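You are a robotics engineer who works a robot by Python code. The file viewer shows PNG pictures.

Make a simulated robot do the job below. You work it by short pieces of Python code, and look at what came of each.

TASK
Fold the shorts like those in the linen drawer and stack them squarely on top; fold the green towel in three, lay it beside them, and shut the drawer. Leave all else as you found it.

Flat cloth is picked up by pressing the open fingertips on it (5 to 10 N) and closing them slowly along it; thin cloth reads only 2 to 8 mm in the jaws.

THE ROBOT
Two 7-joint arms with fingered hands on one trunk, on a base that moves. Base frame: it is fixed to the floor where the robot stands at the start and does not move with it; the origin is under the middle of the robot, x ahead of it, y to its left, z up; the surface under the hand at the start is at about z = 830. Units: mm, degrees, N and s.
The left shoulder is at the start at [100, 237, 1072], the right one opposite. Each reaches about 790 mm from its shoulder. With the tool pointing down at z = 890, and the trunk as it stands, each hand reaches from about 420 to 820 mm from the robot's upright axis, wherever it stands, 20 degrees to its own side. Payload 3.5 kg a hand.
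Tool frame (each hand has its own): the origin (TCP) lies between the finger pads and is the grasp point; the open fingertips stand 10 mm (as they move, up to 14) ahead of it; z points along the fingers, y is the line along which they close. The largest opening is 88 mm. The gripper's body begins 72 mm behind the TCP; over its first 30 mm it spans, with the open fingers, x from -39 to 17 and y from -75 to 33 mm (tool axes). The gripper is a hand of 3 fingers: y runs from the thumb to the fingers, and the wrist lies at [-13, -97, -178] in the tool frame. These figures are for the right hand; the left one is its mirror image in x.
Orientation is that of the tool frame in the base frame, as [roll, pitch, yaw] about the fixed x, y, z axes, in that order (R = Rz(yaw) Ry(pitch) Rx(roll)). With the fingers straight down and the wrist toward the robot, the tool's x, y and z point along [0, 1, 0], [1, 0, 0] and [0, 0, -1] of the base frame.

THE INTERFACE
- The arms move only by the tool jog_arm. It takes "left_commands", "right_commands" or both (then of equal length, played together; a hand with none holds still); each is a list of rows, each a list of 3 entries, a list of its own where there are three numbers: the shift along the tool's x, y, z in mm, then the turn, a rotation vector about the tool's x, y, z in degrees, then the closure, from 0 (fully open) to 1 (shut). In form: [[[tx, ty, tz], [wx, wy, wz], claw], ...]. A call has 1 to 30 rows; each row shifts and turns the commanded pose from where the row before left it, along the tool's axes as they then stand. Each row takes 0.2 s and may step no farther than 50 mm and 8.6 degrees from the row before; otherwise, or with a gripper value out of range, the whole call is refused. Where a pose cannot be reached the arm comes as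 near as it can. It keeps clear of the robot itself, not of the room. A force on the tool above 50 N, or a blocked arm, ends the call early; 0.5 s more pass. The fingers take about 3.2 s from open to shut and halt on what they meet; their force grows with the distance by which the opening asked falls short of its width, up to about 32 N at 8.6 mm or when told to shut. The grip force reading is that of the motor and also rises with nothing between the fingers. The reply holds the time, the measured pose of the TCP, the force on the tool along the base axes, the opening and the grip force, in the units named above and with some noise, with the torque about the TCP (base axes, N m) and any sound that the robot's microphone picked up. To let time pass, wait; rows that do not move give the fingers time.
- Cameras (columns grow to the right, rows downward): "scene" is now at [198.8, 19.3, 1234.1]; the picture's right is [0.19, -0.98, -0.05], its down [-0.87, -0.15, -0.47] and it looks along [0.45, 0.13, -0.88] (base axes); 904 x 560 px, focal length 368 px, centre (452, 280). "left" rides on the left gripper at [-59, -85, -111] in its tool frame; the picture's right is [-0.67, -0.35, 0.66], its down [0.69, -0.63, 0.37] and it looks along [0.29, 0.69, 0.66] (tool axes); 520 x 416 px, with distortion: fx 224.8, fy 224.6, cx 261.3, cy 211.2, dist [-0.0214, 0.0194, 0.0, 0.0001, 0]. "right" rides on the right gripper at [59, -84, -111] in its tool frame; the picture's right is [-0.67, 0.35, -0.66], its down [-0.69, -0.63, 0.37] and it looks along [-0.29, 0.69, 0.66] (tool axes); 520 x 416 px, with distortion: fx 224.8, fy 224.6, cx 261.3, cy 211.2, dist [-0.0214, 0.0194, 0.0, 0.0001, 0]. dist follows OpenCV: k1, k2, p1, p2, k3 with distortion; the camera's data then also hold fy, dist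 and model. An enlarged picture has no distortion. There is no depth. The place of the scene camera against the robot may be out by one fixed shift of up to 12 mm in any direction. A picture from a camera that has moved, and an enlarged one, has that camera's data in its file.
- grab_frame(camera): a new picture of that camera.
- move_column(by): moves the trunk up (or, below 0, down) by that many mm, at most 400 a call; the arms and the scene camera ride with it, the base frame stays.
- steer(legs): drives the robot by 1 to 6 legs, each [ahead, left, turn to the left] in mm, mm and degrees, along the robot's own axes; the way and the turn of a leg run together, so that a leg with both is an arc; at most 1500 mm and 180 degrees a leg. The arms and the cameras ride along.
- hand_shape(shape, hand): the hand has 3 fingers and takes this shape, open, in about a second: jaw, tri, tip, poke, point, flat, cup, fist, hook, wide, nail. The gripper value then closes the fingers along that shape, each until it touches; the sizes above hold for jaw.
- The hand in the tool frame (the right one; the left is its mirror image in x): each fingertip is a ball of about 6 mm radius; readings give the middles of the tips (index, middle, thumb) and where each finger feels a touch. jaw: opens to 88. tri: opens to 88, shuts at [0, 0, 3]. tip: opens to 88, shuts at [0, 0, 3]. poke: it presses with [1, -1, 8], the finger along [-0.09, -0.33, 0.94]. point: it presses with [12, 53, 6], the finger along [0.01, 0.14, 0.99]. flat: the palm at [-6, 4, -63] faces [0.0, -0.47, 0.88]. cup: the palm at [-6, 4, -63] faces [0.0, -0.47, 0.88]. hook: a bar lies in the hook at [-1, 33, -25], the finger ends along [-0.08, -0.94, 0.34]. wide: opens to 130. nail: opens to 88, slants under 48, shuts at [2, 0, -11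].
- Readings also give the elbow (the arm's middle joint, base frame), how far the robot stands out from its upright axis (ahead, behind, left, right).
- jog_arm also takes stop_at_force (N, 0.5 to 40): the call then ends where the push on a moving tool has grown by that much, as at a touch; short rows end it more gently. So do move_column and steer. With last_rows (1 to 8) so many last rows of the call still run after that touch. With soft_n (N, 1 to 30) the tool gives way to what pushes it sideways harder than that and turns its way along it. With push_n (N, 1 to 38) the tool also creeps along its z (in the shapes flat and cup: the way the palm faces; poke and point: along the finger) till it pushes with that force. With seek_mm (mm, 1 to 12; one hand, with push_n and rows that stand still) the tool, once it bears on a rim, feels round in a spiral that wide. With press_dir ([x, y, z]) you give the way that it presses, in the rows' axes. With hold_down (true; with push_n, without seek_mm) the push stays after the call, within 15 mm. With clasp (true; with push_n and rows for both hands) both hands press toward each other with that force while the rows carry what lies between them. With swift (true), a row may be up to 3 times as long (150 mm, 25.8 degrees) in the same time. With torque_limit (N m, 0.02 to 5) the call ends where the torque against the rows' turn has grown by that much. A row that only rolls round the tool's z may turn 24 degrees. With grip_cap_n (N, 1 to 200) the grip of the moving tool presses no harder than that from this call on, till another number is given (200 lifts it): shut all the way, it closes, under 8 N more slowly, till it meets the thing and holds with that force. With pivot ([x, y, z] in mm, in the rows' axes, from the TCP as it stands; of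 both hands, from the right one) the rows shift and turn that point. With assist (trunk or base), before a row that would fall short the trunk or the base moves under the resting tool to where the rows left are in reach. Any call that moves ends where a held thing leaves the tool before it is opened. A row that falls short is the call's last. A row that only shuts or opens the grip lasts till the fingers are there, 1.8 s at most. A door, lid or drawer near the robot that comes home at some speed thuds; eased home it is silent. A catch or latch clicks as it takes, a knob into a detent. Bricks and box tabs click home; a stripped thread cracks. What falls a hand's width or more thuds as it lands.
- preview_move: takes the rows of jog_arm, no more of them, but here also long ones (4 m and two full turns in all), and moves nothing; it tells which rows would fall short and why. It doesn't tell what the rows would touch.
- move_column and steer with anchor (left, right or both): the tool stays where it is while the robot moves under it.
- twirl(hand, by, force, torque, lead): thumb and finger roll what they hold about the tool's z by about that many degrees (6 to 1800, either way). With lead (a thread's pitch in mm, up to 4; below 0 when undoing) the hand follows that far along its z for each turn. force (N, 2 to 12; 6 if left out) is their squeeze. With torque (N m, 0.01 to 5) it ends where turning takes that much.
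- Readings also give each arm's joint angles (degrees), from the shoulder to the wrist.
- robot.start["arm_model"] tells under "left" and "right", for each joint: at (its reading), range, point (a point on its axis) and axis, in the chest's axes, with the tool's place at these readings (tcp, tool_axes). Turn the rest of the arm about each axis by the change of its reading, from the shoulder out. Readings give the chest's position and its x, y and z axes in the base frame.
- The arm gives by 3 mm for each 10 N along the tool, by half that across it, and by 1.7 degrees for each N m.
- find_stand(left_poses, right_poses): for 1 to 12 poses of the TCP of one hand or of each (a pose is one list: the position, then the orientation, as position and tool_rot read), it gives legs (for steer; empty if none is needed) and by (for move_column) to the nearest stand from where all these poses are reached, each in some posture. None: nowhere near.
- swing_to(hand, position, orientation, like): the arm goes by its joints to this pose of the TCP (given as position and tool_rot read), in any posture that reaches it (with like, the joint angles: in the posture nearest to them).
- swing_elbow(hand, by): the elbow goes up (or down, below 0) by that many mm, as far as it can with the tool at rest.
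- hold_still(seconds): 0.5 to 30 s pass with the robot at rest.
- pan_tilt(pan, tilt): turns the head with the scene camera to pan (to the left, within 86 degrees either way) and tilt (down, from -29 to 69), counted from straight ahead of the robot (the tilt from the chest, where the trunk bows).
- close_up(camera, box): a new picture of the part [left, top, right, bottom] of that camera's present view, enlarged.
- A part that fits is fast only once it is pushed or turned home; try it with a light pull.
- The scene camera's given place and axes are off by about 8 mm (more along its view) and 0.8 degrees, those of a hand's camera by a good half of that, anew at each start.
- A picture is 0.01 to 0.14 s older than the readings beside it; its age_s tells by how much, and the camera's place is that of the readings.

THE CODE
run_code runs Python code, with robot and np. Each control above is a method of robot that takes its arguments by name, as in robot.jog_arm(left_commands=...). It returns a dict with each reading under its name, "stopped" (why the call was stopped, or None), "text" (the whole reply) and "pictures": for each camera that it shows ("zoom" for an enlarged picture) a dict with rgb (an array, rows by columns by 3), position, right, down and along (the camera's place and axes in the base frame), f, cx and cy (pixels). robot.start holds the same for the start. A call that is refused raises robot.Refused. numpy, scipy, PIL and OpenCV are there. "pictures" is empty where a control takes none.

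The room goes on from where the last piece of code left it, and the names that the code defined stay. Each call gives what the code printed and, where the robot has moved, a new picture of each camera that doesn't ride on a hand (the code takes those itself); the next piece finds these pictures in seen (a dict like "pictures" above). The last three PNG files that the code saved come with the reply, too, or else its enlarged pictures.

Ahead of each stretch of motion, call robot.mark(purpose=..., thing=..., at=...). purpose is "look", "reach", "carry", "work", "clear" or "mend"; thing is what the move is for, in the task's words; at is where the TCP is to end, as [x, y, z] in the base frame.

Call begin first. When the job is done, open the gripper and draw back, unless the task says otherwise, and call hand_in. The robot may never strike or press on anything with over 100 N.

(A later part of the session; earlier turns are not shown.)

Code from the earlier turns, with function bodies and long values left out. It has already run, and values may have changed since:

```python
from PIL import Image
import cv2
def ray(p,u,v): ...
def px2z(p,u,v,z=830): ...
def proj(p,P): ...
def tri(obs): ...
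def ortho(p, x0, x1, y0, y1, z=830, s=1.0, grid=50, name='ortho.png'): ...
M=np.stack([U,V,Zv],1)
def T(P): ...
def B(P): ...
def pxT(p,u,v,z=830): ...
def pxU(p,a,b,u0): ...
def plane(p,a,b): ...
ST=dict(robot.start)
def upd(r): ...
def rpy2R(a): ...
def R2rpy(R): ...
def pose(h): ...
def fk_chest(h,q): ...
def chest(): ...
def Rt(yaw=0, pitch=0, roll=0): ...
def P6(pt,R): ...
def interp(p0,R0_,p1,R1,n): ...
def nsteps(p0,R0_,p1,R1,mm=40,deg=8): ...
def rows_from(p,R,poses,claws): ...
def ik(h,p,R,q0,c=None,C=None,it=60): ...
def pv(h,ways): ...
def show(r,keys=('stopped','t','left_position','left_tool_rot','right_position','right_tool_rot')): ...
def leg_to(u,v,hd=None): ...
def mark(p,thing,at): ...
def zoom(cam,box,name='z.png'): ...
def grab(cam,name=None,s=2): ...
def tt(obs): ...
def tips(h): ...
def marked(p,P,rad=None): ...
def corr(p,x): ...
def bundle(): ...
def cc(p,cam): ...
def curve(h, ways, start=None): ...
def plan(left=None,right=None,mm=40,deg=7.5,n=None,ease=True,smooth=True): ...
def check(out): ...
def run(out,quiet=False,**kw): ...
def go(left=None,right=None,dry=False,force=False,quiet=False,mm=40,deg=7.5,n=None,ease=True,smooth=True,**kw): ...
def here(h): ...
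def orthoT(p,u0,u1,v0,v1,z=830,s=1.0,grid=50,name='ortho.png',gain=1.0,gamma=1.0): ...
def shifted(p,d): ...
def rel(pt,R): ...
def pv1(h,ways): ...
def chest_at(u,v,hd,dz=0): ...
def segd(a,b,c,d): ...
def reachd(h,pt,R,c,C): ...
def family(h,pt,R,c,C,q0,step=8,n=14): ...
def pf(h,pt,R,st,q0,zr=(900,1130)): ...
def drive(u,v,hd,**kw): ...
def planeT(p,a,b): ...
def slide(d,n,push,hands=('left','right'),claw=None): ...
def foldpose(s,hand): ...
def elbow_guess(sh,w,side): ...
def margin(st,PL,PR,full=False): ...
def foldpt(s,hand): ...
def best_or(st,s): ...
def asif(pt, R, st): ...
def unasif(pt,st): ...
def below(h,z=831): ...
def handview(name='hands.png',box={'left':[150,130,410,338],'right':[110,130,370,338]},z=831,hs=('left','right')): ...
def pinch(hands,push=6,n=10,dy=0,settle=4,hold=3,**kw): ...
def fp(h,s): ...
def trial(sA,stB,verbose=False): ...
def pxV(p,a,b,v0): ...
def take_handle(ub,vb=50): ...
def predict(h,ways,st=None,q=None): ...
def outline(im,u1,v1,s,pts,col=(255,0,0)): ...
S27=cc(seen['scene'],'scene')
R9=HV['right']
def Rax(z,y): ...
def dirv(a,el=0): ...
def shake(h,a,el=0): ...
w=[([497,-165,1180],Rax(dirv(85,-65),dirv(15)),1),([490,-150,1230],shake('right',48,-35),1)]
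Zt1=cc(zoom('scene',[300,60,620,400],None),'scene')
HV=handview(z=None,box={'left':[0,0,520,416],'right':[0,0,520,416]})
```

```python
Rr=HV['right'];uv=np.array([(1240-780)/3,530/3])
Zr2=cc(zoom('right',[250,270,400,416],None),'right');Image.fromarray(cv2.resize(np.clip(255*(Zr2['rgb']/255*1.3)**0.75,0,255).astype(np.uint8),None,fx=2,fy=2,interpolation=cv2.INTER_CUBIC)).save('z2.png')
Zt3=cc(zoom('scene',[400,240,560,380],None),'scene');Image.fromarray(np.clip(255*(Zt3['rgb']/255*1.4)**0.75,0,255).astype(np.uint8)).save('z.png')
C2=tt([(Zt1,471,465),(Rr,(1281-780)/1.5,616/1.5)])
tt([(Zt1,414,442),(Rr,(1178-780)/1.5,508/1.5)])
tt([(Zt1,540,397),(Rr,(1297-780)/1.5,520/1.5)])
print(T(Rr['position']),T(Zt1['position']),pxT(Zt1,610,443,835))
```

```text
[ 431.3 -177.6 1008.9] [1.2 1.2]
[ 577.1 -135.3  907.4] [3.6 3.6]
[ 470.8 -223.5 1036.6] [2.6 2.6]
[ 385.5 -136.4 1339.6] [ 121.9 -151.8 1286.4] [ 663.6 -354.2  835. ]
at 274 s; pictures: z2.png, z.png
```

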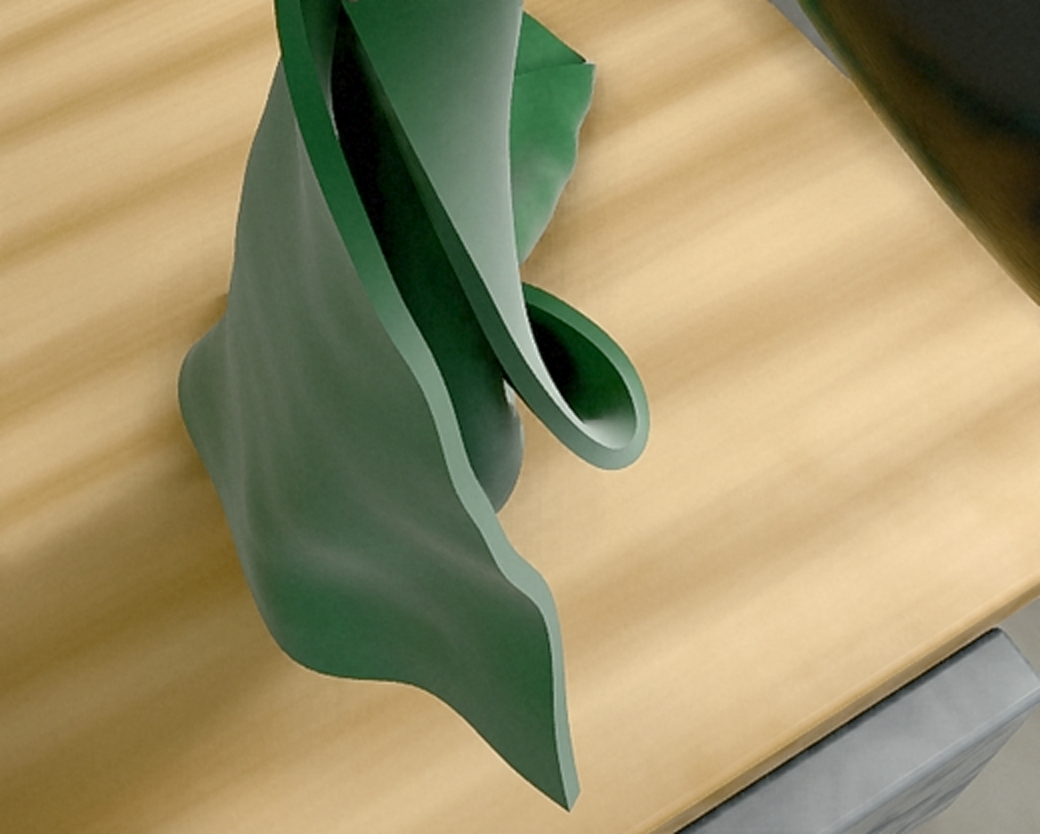

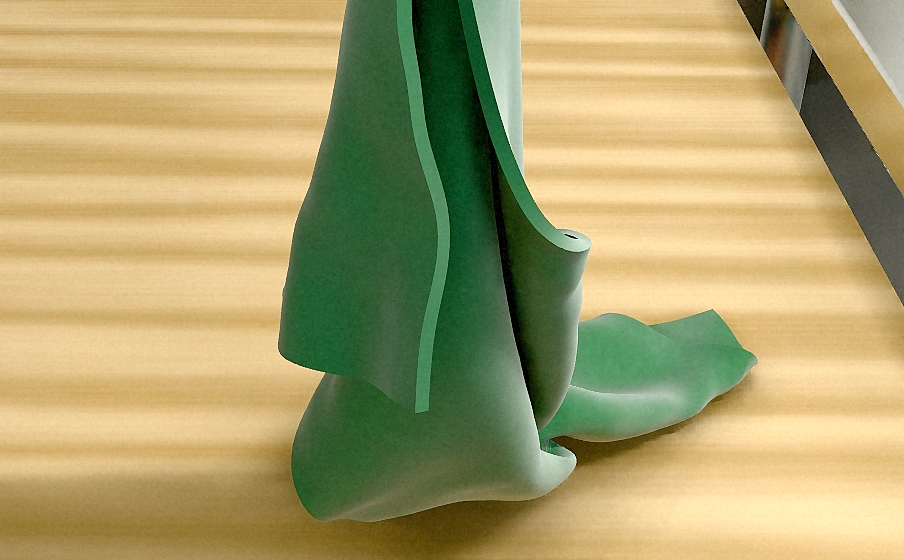

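```python
for a,b,z in((570,810,1009),(420,685,1000),(320,670,992),(260,600,985)): print(pxT(Zr2,a/2,b/2,z))
tt([(Zt3,442,230),(Zr2,547/2,610/2)]);tt([(Zt3,370,380),(Zr2,420/2,685/2)]);tt([(Zt3,420,411),(Zr2,572/2,805/2)])
Rg=shake('left',-12,-10);zg=T(Rg[:,2])
G=np.array([451,-171,1026.])
w=[([440,30,1010],Rax(dirv(-25,-45),dirv(35)),0.35),(G-75*zg+[0,10,5],Rg,0.35)]
predict('left',w+[(G,Rg)]);go(left=w+[(G,Rg,0.35)],dry=True)
```

```text
[ 429.8 -177.6 1009. ]
[ 459.7 -162.3 1000. ]
[ 472.5 -144.4  992. ]
[ 491.7 -137.9  985. ]
[ 447.1 -182.7 1058.8] [1. 1.]
[ 461.2 -163.3  993.4] [0.5 0.5]
[ 430.2 -177.6 1009.2] [0.7 0.7]
   left [ 440   30 1010] [  60.   49.  -28.  135.   66. -140.  162.] 0.1 elb [211. 262. 953.] wr [ 259.   21. 1102.]
   left [ 379. -146. 1044.] [  52.  -11.  -43.  118.  -16. -139.  171.] 0.2 elb [155. -23. 841.] wr [ 185. -203. 1062.]
   left [ 451. -171. 1026.] [  56.  -12.  -36.  102.  -21. -123.  171.] 0.2 elb [170. -30. 856.] wr [ 257. -229. 1044.]
20 rows: every row is in reach
at 274 s; pictures: scene
```

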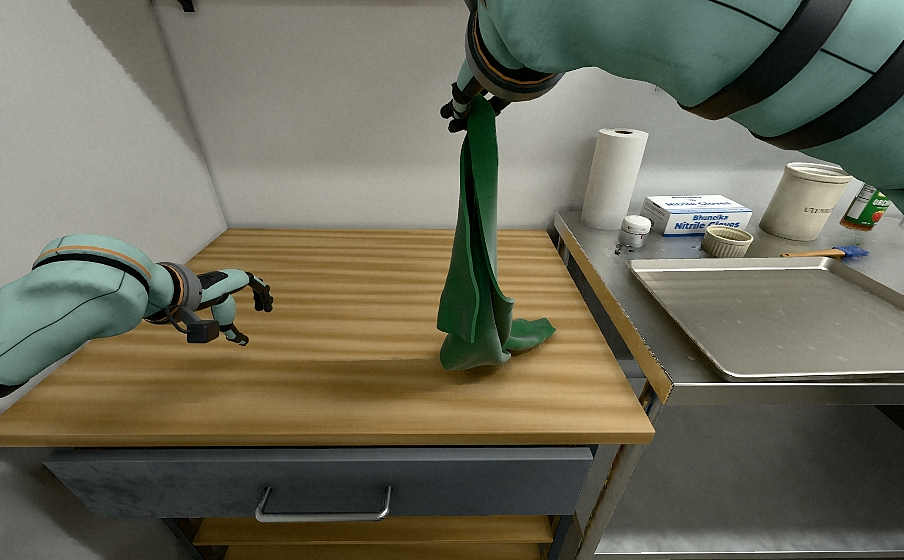

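```python
Rg=shake('left',-15,-12);zg=T(Rg[:,2]);G=np.array([456,-168,1024.])
w=[([440,30,1010],Rax(dirv(-25,-45),dirv(35)),0.35),(G-85*zg+[0,25,3],Rg,0.35),(G-55*zg,Rg,0.35)]
mark('reach','green towel',G)
r=go(left=w,mm=25)
Lg=cc(zoom('left',[130,100,430,340],None),'left')
p,R=pose('left');tp=np.array(ST['left_fingertips'])@R.T+B(G)
im,uv=marked(Lg,np.vstack([tp,B([[431,-178,1009],[447,-183,1059],[461,-163,993]])]),4)
Image.fromarray(cv2.resize(np.clip(255*(im/255*1.3)**0.75,0,255).astype(np.uint8),None,fx=2,fy=2,interpolation=cv2.INTER_CUBIC)).save('z.png');print(uv*2)
```

```text
stopped: None t 279.6
  left T [ 403.7 -153.4 1035.3] rot [-179.5   77.8  175.4] F [ 0.7 -0.   0.7] gap 55.9 gf 0.1 q [  54.1   -8.8  -40.9  116.4   -9.1 -138.1  172. ] elb [170.2 -13.9 847. ]
  right T [ 489.7 -151.9 1229.9] rot [179.7 -55.   58.2] F [-0.8  0.  -2.9] gap 2.1 gf 31.9 q [ 121.6   47.9  -59.6   97.3   91.2 -108.3  169.9] elb [ 257.4 -461.9 1219. ]
  robot [-109.  -145.4] 10.0 chest [ -61.2 -149.4 1073.1] 13.7 [-156.0, 299.0] [610.0, 250.0, 310.0, 380.0]
[[593.3 497.3]
 [556.3 528.9]
 [731.5 756. ]
 [570.4 716.4]
 [775.  573.9]
 [563.1 668.9]]
at 280 s; pictures: scene, z.png
```

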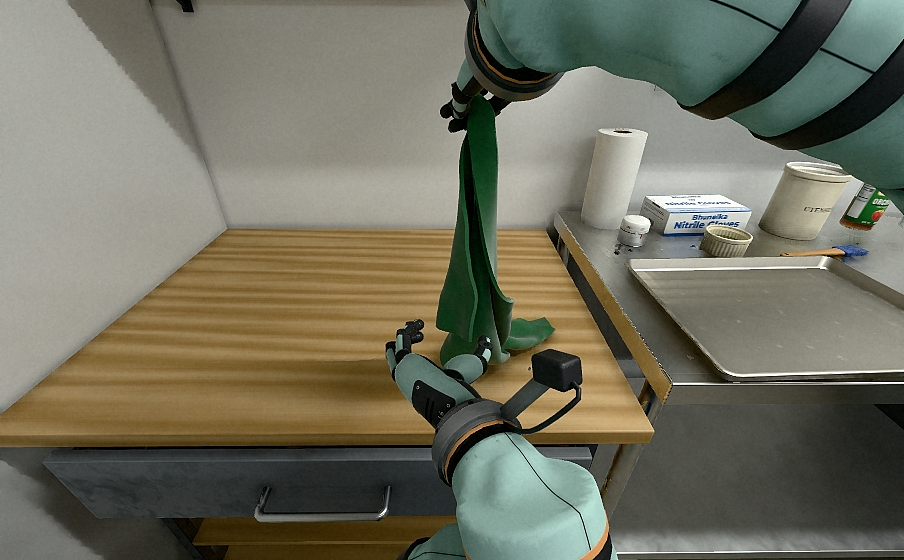

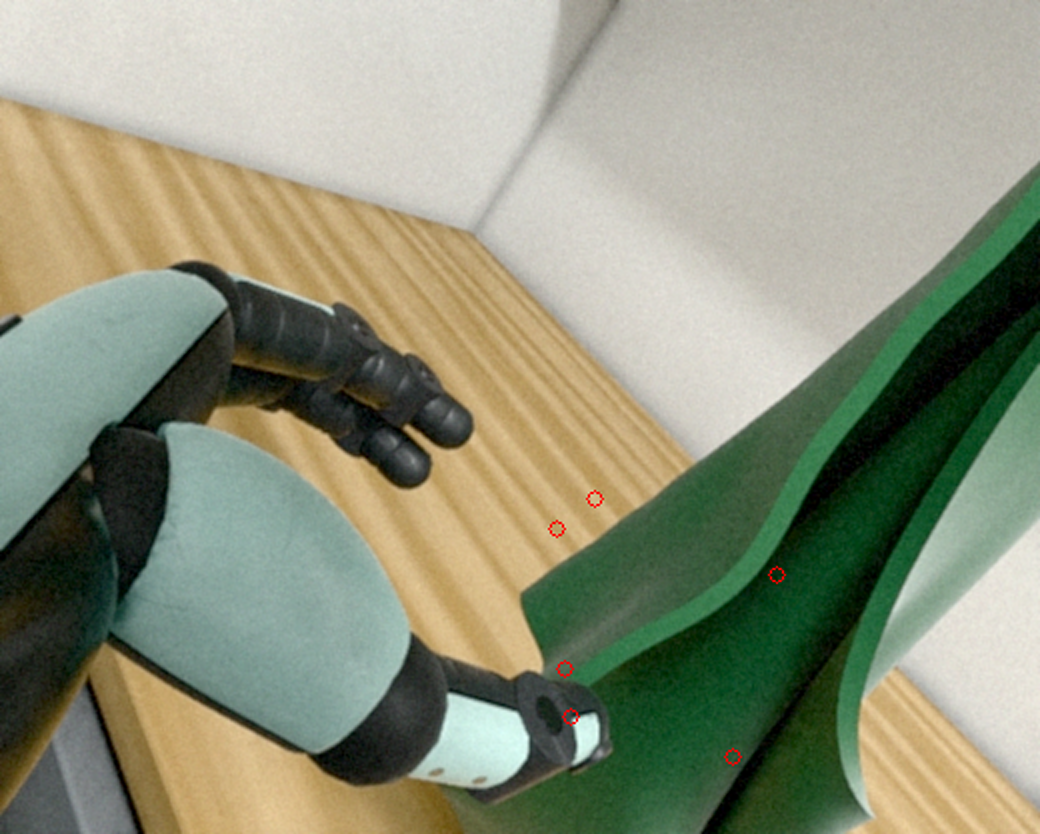

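```python
G=np.array([456,-166,1024.])
r=go(left=[(G,Rg,0.4)],mm=14,quiet=True)
r=run({'left_commands':[[[0,0,0],[0,0,0],1.0]]})
print(ST['left_fingertips'])
Zt3=cc(zoom('scene',[380,260,560,400],None),'scene');Image.fromarray(np.clip(255*(Zt3['rgb']/255*1.4)**0.75,0,255).astype(np.uint8)).save('z.png')
HV=handview(hs=('left',),z=None)
```

```text
stopped: None t 284.2
  left T [ 455.5 -166.2 1024.1] rot [179.5  78.2 174.5] F [ 1.7  0.6 -0.2] gap 0.0 gf 32.2 q [  58.1   -7.   -37.3  105.6   -9.8 -128.6  173.4] elb [188.3  -9.  861. ]
  right T [ 489.7 -151.9 1229.9] rot [179.7 -55.   58.2] F [-0.8  0.  -3.2] gap 2.1 gf 31.8 q [ 121.7   47.9  -59.6   97.3   91.2 -108.3  170. ] elb [ 257.4 -461.9 1219. ]
  robot [-109.  -145.4] 10.0 chest [ -61.  -149.5 1073.1] 13.7 [-156.0, 299.0] [610.0, 250.0, 310.0, 380.0]
  >> left_mean force: [1.49, 0.9, -0.32]
  >> right_mean force: [-0.8, -0.15, -3.01]
[[-5.3, 1.2, 3.2], [8.4, 1.5, 3.0], [0.2, -7.7, 3.3]]
at 284 s; pictures: scene, z.png, hands.png
```

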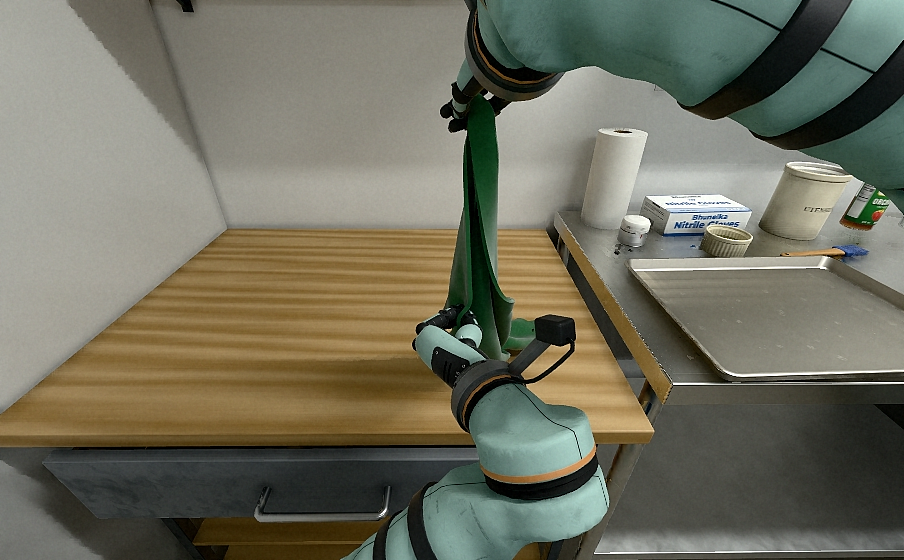

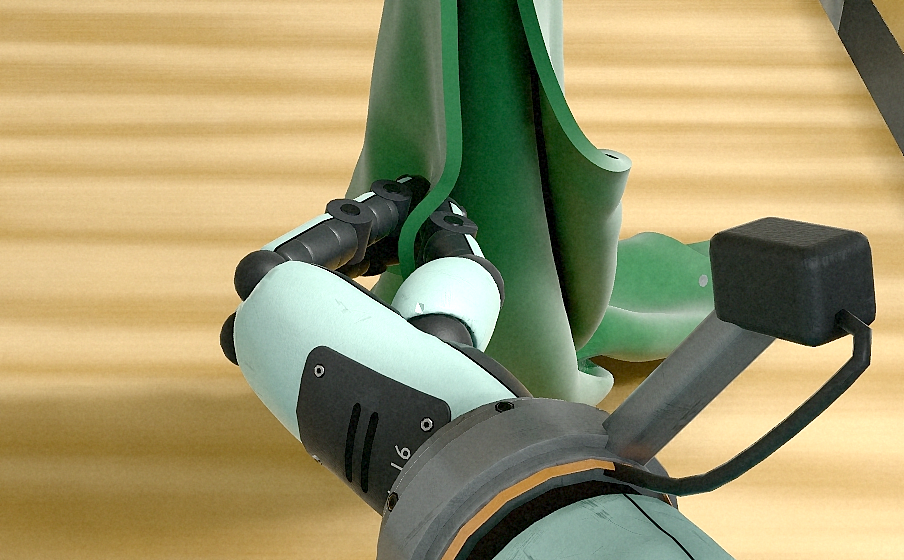

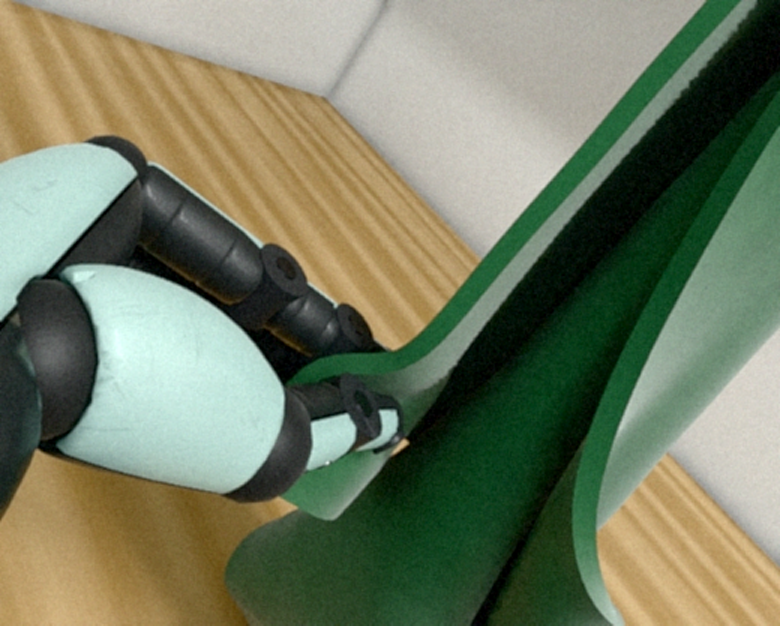

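```python
pr=[np.array(x,float) for x in([494,-190,1265],[498,-230,1310],[500,-262,1355])]
off=[np.array(x,float) for x in([-25,85,-183],[-10,175,-100],[0,203,0])]
RL=[Rax(dirv(-18,-25),[0.45,0.8,0.35]),Rax(dirv(-10,-42),[0.65,0.35,0.65]),Rt(0,42)]
RR=[shake('right',48,-35),shake('right',48,-35),shake('right',48,-32)]
WL=[(a+b,R_,1) for a,b,R_ in zip(pr,off,RL)];WR=[(a,R_,1) for a,R_ in zip(pr,RR)]
predict('left',WL);predict('right',WR)
go(left=WL,right=WR,dry=True,mm=22)
```

```text
left [ 469. -105. 1082.] [  65.    8.  -30.  118.   11. -130.  142.] 0.0 elb [237.  58. 895.] wr [ 270. -128. 1111.]
   left [ 488.  -55. 1210.] [  86.   21.  -14.  113.   45. -135.  102.] 0.0 elb [ 293.   97. 1017.] wr [ 292.  -55. 1261.]
   left [ 500.  -59. 1355.] [ 112.   28.  -14.   84.   59. -126.   74.] 0.0 elb [ 289.   88. 1169.] wr [ 309.  -46. 1422.]
   right [ 494. -190. 1265.] [ 122.   52.  -56.   94.   94. -107.  162.] 0.0 elb [ 247. -483. 1224.] wr [ 320. -239. 1357.]
   right [ 498. -230. 1310.] [ 124.   55.  -53.   88.   98. -107.  153.] 0.0 elb [ 235. -496. 1236.] wr [ 324. -279. 1402.]
   right [ 500. -262. 1355.] [ 126.   57.  -50.   82.   98. -106.  146.] 0.0 elb [ 226. -503. 1245.] wr [ 323. -314. 1439.]
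21 rows: every row is in reach
at 284 s; pictures: scene
```

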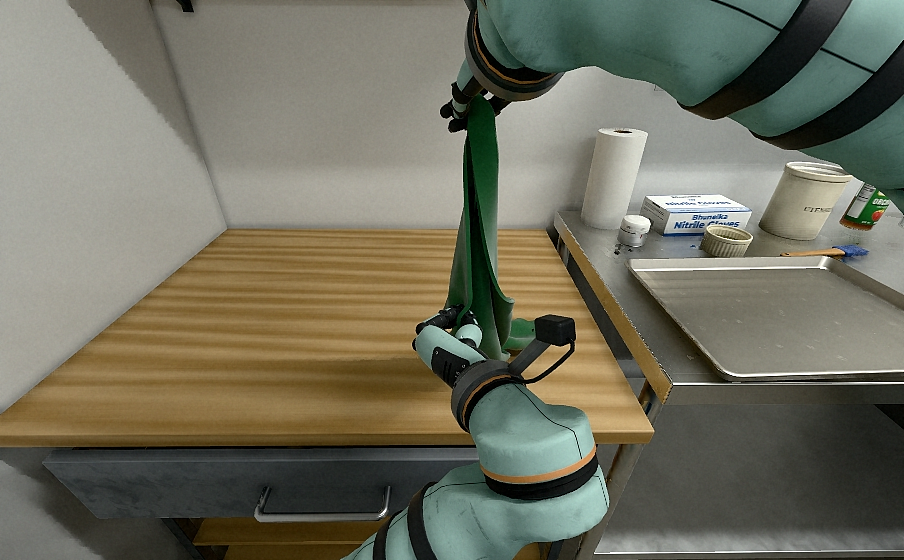

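```python
mark('work','green towel',WL[-1][0])
r=go(left=WL,right=WR,mm=18)
S29=cc(grab('scene'),'scene')
Zt1=cc(zoom('scene',[280,0,680,420],None),'scene');Image.fromarray(np.clip(255*(Zt1['rgb']/255*1.3)**0.75,0,255).astype(np.uint8)).save('z.png')
HV=handview(z=None,box={'left':[0,0,520,416],'right':[0,0,520,416]})
```

```text
stopped: None t 289.7
  left T [ 500.8  -60.6 1355.6] rot [138.3   0.2 100.2] F [ 1.1 -4.7 -2.1] gap 0.0 gf 31.5 q [ 113.2   27.2  -12.9   83.7   59.  -128.1   74.9] elb [ 288.1   84.1 1172. ]
  right T [ 499.6 -260.3 1354.9] rot [-179.4  -57.9   57.3] F [-1.7  5.6 -4.1] gap 0.8 gf 32.2 q [ 126.7   57.3  -50.2   82.2   99.1 -107.2  147.7] elb [ 223.  -501.6 1249. ]
  robot [-109.  -145.4] 10.0 chest [ -61.  -149.3 1073.3] 13.7 [-156.0, 299.0] [620.0, 250.0, 300.0, 430.0]
at 291 s; pictures: scene, z.png, hands.png
```

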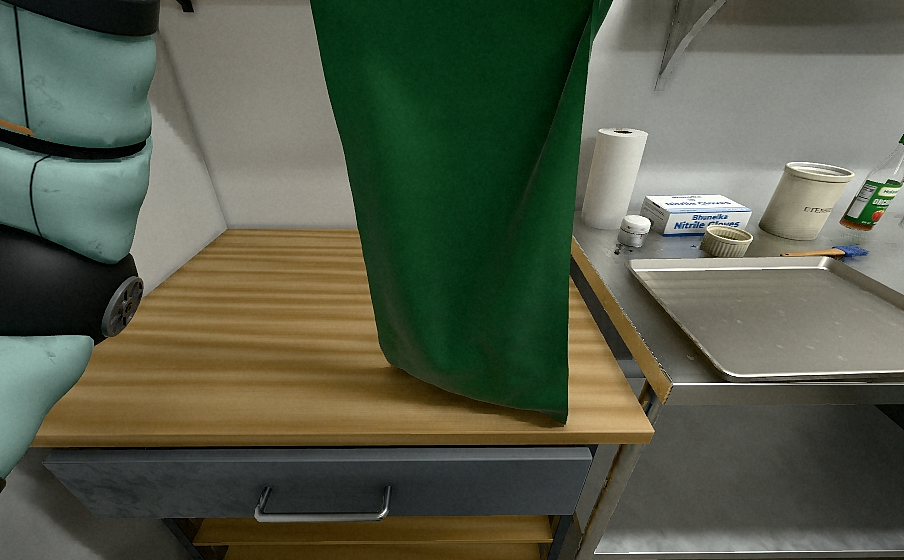

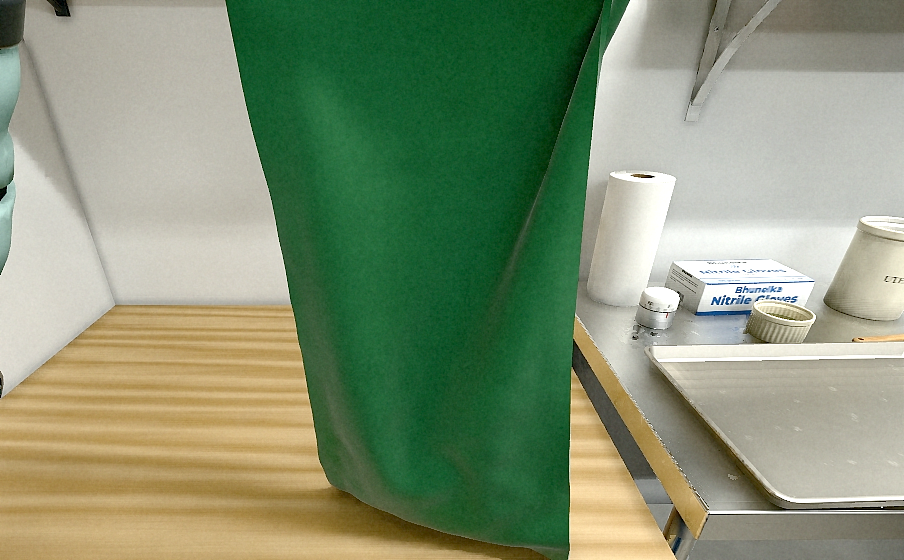

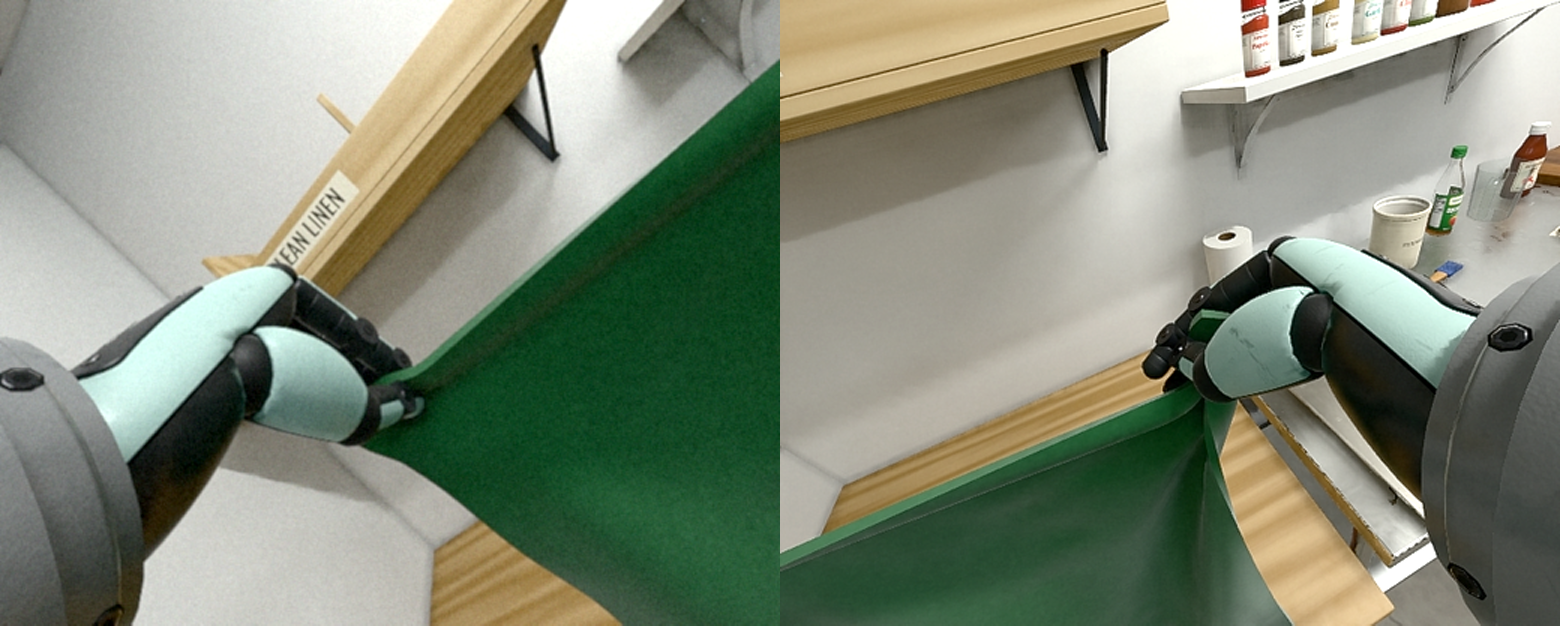

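```python
WL=[([490,-66,1400],Rt(0,44),1),([470,-66,1470],Rt(0,48),1)];WR=[([490,-257,1400],shake('right',48,-32),1),([470,-257,1470],shake('right',48,-30),1)]
mark('work','green towel',WL[-1][0])
r=go(left=WL,right=WR,mm=16)
r=robot.hold_still(seconds=1.0);show(r)
S30=cc(grab('scene'),'scene')
Zt1=cc(zoom('scene',[300,180,640,440],None),'scene');Image.fromarray(np.clip(255*(Zt1['rgb']/255*1.3)**0.75,0,255).astype(np.uint8)).save('z.png')
```

```text
stopped: None t 294.2
  left T [ 469.8  -65.8 1469.5] rot [131.9  -0.1 100.1] F [ 0.6 -0.7 -0.5] gap 0.0 gf 31.5 q [ 130.6   27.8  -14.5   66.4   54.1 -118.8   65.6] elb [ 249.1   64.6 1257. ]
  right T [ 469.3 -257.6 1470.5] rot [179.4 -60.2  58.6] F [-0.9 -0.4 -3.7] gap 0.4 gf 32.3 q [ 142.7   48.2  -48.6   56.9  101.2 -113.   137.6] elb [ 195.8 -442.9 1310. ]
  robot [-109.  -145.4] 10.0 chest [ -61.1 -149.1 1073.3] 13.7 [-156.0, 299.0] [590.0, 250.0, 290.0, 370.0]
stopped: None t 295.5
  left T [ 469.8  -65.9 1469.5] rot [131.9  -0.1 100.1] F [ 0.7 -0.8 -0.5] gap 0.0 gf 32.2 q [ 130.5   27.8  -14.5   66.4   54.1 -118.8   65.6] elb [ 249.1   64.6 1257. ]
  right T [ 469.4 -257.6 1470.5] rot [179.4 -60.2  58.6] F [-0.9 -0.4 -3.7] gap 0.4 gf 32.2 q [ 142.7   48.2  -48.6   56.9  101.2 -112.9  137.6] elb [ 195.8 -442.9 1310. ]
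  robot [-109.  -145.4] 10.0 chest [ -61.1 -149.1 1073.3] 13.7 [-156.0, 299.0] [590.0, 250.0, 290.0, 370.0]
  >> left_mean force: [0.79, -0.61, -0.46]
  >> right_mean force: [-0.86, -0.51, -3.73]
at 297 s; pictures: scene, z.png
```

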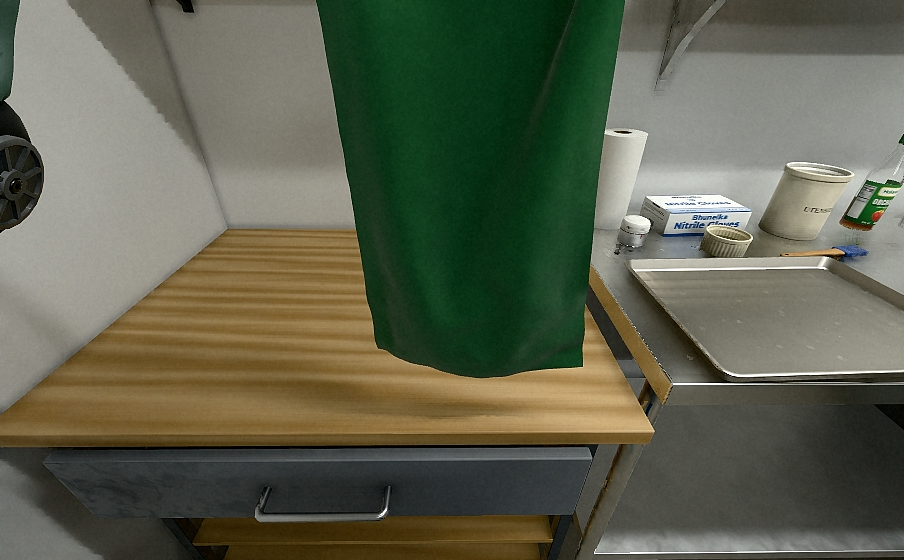

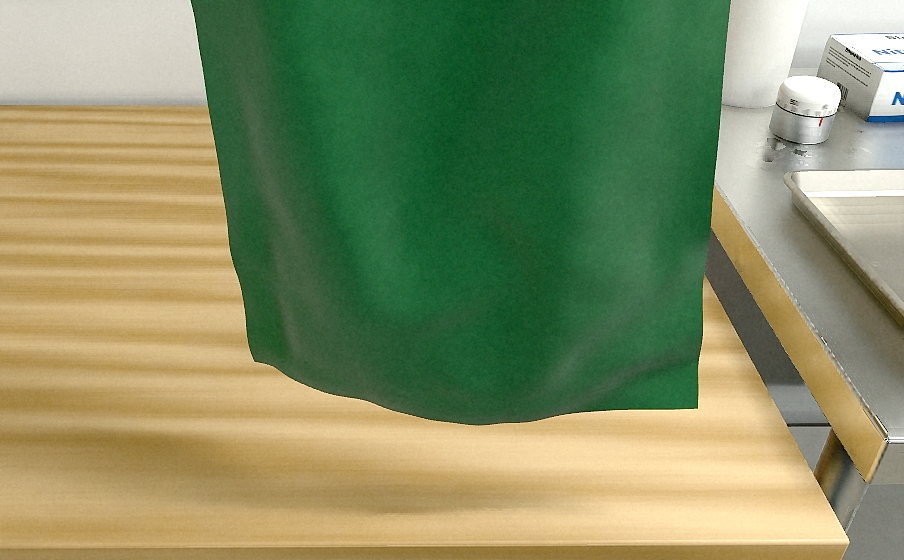

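```python
for u0 in(450,470,490,510): print(u0,pxU(Zt1,254,362,u0),pxU(Zt1,480,425,u0),pxU(Zt1,698,408,u0),'up',pxU(S30,340,130,u0),pxU(S30,606,130,u0))
print('shadow',pxT(Zt1,450,505),pxT(Zt1,450,480))
print('earlier bottom',pxT(S29,566,425,833),pxT(S29,470,398,833),pxT(S29,388,363,833))
```

```text
450 [450.  -67.8 982.1] [ 450.  -195.7  933.1] [ 450.  -321.4  947.7] up [ 450.   -60.5 1227.1] [ 450.  -283.8 1228.6]
470 [470.  -62.6 963.5] [ 470.  -198.3  911.6] [ 470.  -331.6  927.1] up [ 470.   -54.9 1223.5] [ 470.  -291.7 1225. ]
490 [490.  -57.4 945. ] [ 490.  -200.9  890. ] [ 490.  -341.8  906.5] up [ 490.   -49.2 1219.8] [ 490.  -299.7 1221.5]
510 [510.  -52.1 926.5] [ 510.  -203.5  868.5] [ 510.  -352.   885.8] up [ 510.   -43.5 1216.2] [ 510.  -307.6 1218. ]
shadow [ 473.6 -182.3  830. ] [ 494.5 -183.2  830. ]
earlier bottom [ 454.2 -319.4  833. ] [ 501.3 -184.8  833. ] [574.4 -48.9 833. ]
at 297 s; pictures: none, as the robot has not moved
```

```python
ZA=Zt1;pA=(here('left')+here('right'))/2
RRh=shake('right',48,-30)
mark('work','green towel',[440,-36,1415])
r=go(left=[([440,-36,1415],Rt(0,48),1)],right=[([440,-227,1415],RRh,1)],mm=10)
r=robot.hold_still(seconds=0.6);upd(r)
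ZB=cc(zoom('scene',[280,240,620,460],None),'scene');Image.fromarray(np.clip(255*(ZB['rgb']/255*1.3)**0.75,0,255).astype(np.uint8)).save('z.png')
pB=(here('left')+here('right'))/2
```

```text
stopped: None t 300.6
  left T [ 439.3  -35.7 1415.1] rot [131.9  -0.1 100.1] F [ 2.2 -1.2  0.6] gap 0.0 gf 32.0 q [ 118.7   28.7   -8.    89.4   64.4 -138.8   77.2] elb [ 277.4   87.  1202. ]
  right T [ 439.6 -225.5 1413.7] rot [180.  -59.9  58. ] F [-1.  -1.8 -1.3] gap 0.4 gf 32.1 q [ 137.8   54.   -51.4   79.7  106.8 -116.2  155.8] elb [ 203.4 -474.7 1290. ]
  robot [-109.  -145.4] 10.0 chest [ -61.  -148.9 1072.9] 13.8 [-156.0, 299.0] [560.0, 250.0, 300.0, 400.0]
at 302 s; pictures: scene, z.png
```

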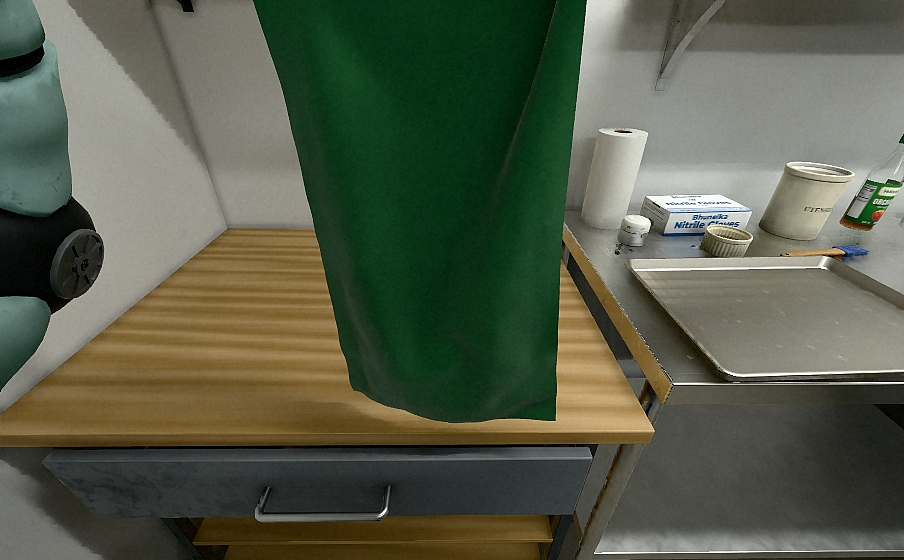

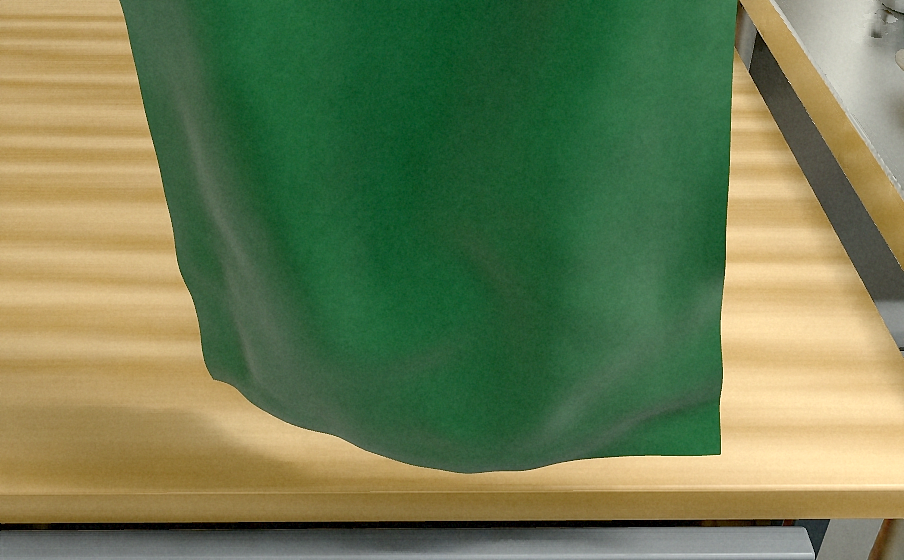

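```python
ZAs=shifted(ZA,pB-pA);print(pB-pA)
cl=tt([(ZAs,254,362),(ZB,213,379)]);cr=tt([(ZAs,698,408),(ZB,720,455)])
print(np.linalg.norm(cl-cr),np.linalg.norm(cl-here('left')),np.linalg.norm(cr-here('right')))
for z in(845,860): print(pxT(ZB,470,473,z))
```

```text
[-29.8  30.9 -55.4]
[495.2 -16.3 857.8] [1.1 1.1]
[ 407.6 -282.6  906.3] [1.3 1.3]
284.44562597662656 560.419430687236 512.0360528515329
[ 442.9 -164.   845. ]
[ 432.  -163.6  860. ]
at 302 s; pictures: none, as the robot has not moved
```

```python
def two(path,vl=-36,sep=191,pl=None,Rr_=None,du=0,dz=0):
    WL=[([u+du/2,vl,z+dz/2],Rt(0,p_),1) for u,z,p_ in path];WR=[([u-du/2,vl-sep,z-dz/2],Rr_ if Rr_ is not None else RRh,1) for u,z,p_ in path]
    return WL,WR
WL,WR=two([(472,1398,46),(520,1360,42),(600,1290,38),(700,1190,34)])
mark('work','green towel',WL[-1][0])
r=go(left=WL,right=WR,mm=17)
S31=cc(grab('scene'),'scene');orthoT(S31,380,900,-400,100,z=834,s=1.6);
```

```text
stopped: None t 308.8
  left T [ 701.5  -36.6 1190.6] rot [145.7   0.   99.9] F [ 1.6 -1.5  1.8] gap 0.0 gf 31.7 q [106.7  26.  -25.1  44.8  40.5 -73.1  48.9] elb [ 296.9   82.5 1133. ]
  right T [ 700.  -227.9 1190.5] rot [-180.  -60.   58.] F [-2.   0.7 -2.2] gap 0.4 gf 32.0 q [110.9  36.  -53.4  48.8  67.6 -66.  122.4] elb [ 288.6 -417.7 1157. ]
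  robot [-109.  -145.4] 10.0 chest [ -59.7 -148.9 1073.3] 13.8 [-156.0, 299.0] [820.0, 250.0, 310.0, 340.0]
at 310 s; pictures: scene, ortho.png
```

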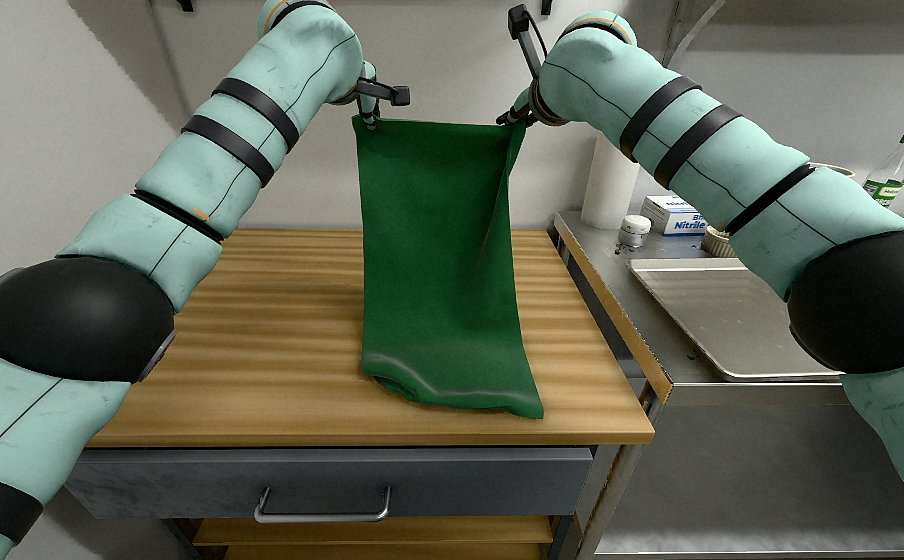

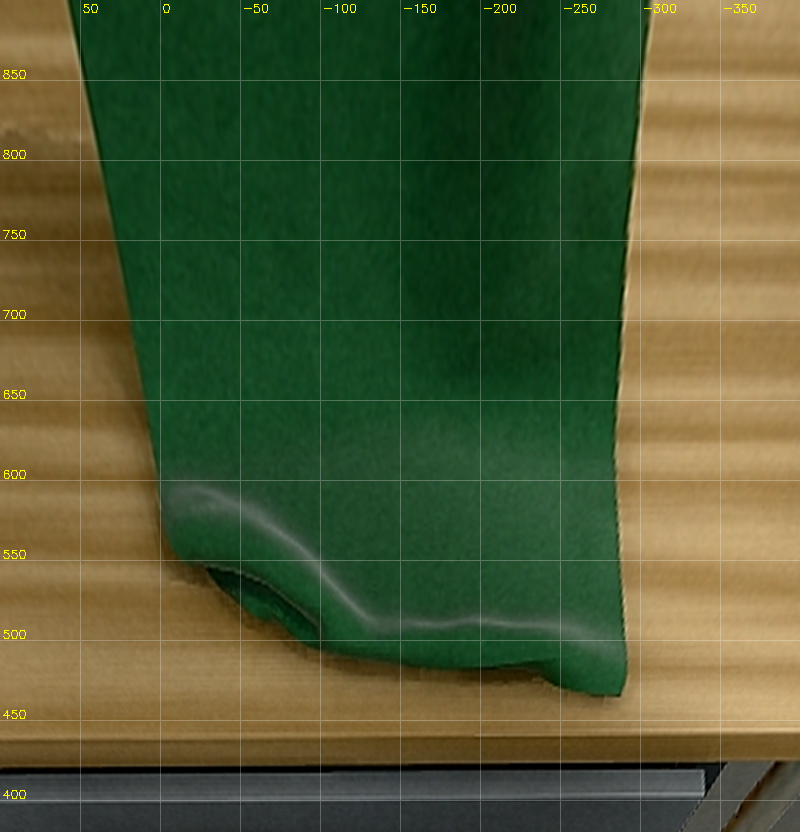

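```python
Zt1=cc(zoom('scene',[340,310,570,440],None),'scene');Image.fromarray(np.clip(255*(Zt1['rgb']/255*1.5)**0.7,0,255).astype(np.uint8)).save('z.png')
Zt2=cc(zoom('scene',[330,70,580,225],None),'scene');Image.fromarray(np.clip(255*(Zt2['rgb']/255*1.5)**0.7,0,255).astype(np.uint8)).save('z2.png')
```

```text
at 310 s; pictures: z.png, z2.png
```

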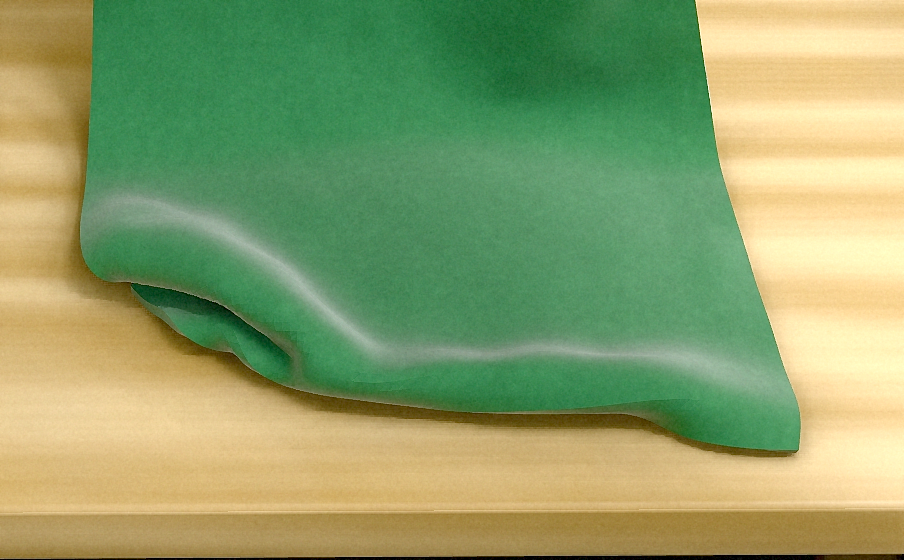

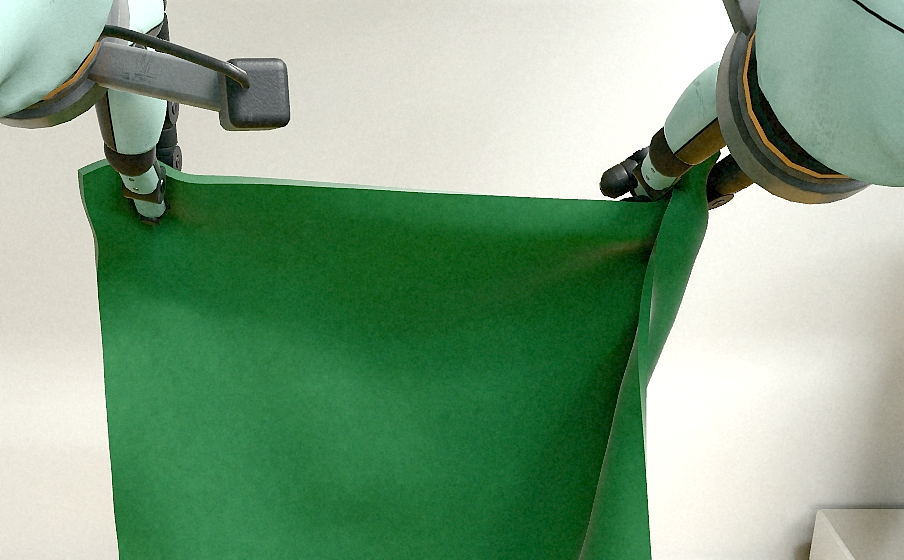

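```python
RR2=shake('right',92,-12)
WL=[([600,-20,1310],Rt(0,40),1),([480,10,1420],Rt(0,46),1),([375,30,1440],Rt(0,48),1)]
WR=[([600,-211,1310],shake('right',60,-25),1),([480,-181,1420],shake('right',78,-18),1),([375,-161,1440],RR2,1)]
predict('right',WR);predict('left',WL)
go(left=WL+[([370,30,1310],Rt(0,44),1)],right=WR+[([370,-161,1310],RR2,1)],dry=True)
```

```text
right [ 600 -211 1310] [116.  46. -46.  65.  83. -76. 122.] 0.0 elb [ 269. -461. 1195.] wr [ 433. -307. 1374.]
   right [ 480 -181 1420] [123.  49. -36.  69. 102. -82. 118.] 0.0 elb [ 247. -471. 1234.] wr [ 349. -330. 1463.]
   right [ 375 -161 1440] [120.  53. -29.  84. 112. -80. 124.] 0.0 elb [ 241. -496. 1227.] wr [ 284. -341. 1465.]
   left [ 600  -20 1310] [108.  32. -17.  69.  49. -99.  58.] 0.0 elb [ 293.  113. 1152.] wr [ 412.   -7. 1384.]
   left [ 480   10 1420] [ 117.   35.   -8.   81.   62. -125.   66.] 0.0 elb [ 275.  121. 1204.] wr [ 285.   23. 1474.]
   left [ 375   30 1440] [ 121.   37.   -2.   95.   92. -163.   93.] 0.1 elb [ 265.  125. 1226.] wr [ 178.   43. 1487.]
18 rows: every row is in reach
at 310 s; pictures: scene
```

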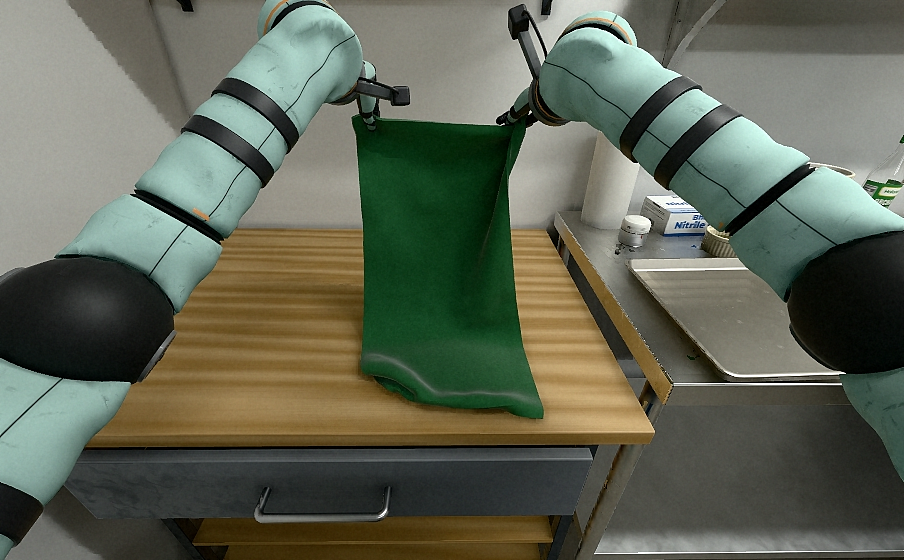

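```python
WL=[([600,-22,1310],Rt(0,44),1),([490,0,1420],Rt(0,58),1),([385,15,1425],Rt(0,72),1)]
WR=[([600,-213,1310],shake('right',60,-25),1),([490,-191,1420],shake('right',78,-18),1),([385,-176,1425],RR2,1)]
predict('left',WL)
mark('mend','green towel',WL[-1][0])
r=go(left=WL,right=WR,mm=20)
upd(robot.hold_still(seconds=0.6))
S32=cc(grab('scene'),'scene')
HV=handview(z=None,box={'left':[0,0,520,416],'right':[0,0,520,416]})
```

```text
left [ 600  -22 1310] [106.  33. -18.  73.  46. -96.  59.] 0.0 elb [ 294.  120. 1140.] wr [ 407.   -9. 1371.]
   left [ 490    0 1420] [ 111.   37.  -12.   90.   51. -110.   63.] 0.0 elb [ 283.  139. 1174.] wr [ 288.   13. 1432.]
   left [ 385   15 1425] [ 106.   40.   -6.  116.   53. -123.   71.] 0.0 elb [ 284.  159. 1152.] wr [ 186.   28. 1388.]
stopped: None t 315.3
  left T [ 384.7   14.8 1426. ] rot [108.5  -0.3  99.9] F [ 0.3 -3.9  1.3] gap 0.0 gf 31.7 q [ 106.6   39.3   -5.9  115.7   54.5 -124.1   71. ] elb [ 281.7  157.3 1157. ]
  right T [ 383.  -174.2 1424.8] rot [-179.   -78.1  100.7] F [-1.1  2.9 -2.9] gap 0.0 gf 32.1 q [117.   55.8 -28.6  87.2 112.6 -78.3 122.9] elb [ 237.5 -511.2 1217. ]
  robot [-109.  -145.4] 10.0 chest [ -61.7 -149.  1074.4] 13.6 [-156.0, 299.0] [530.0, 250.0, 370.0, 440.0]
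at 318 s; pictures: scene, hands.png
```

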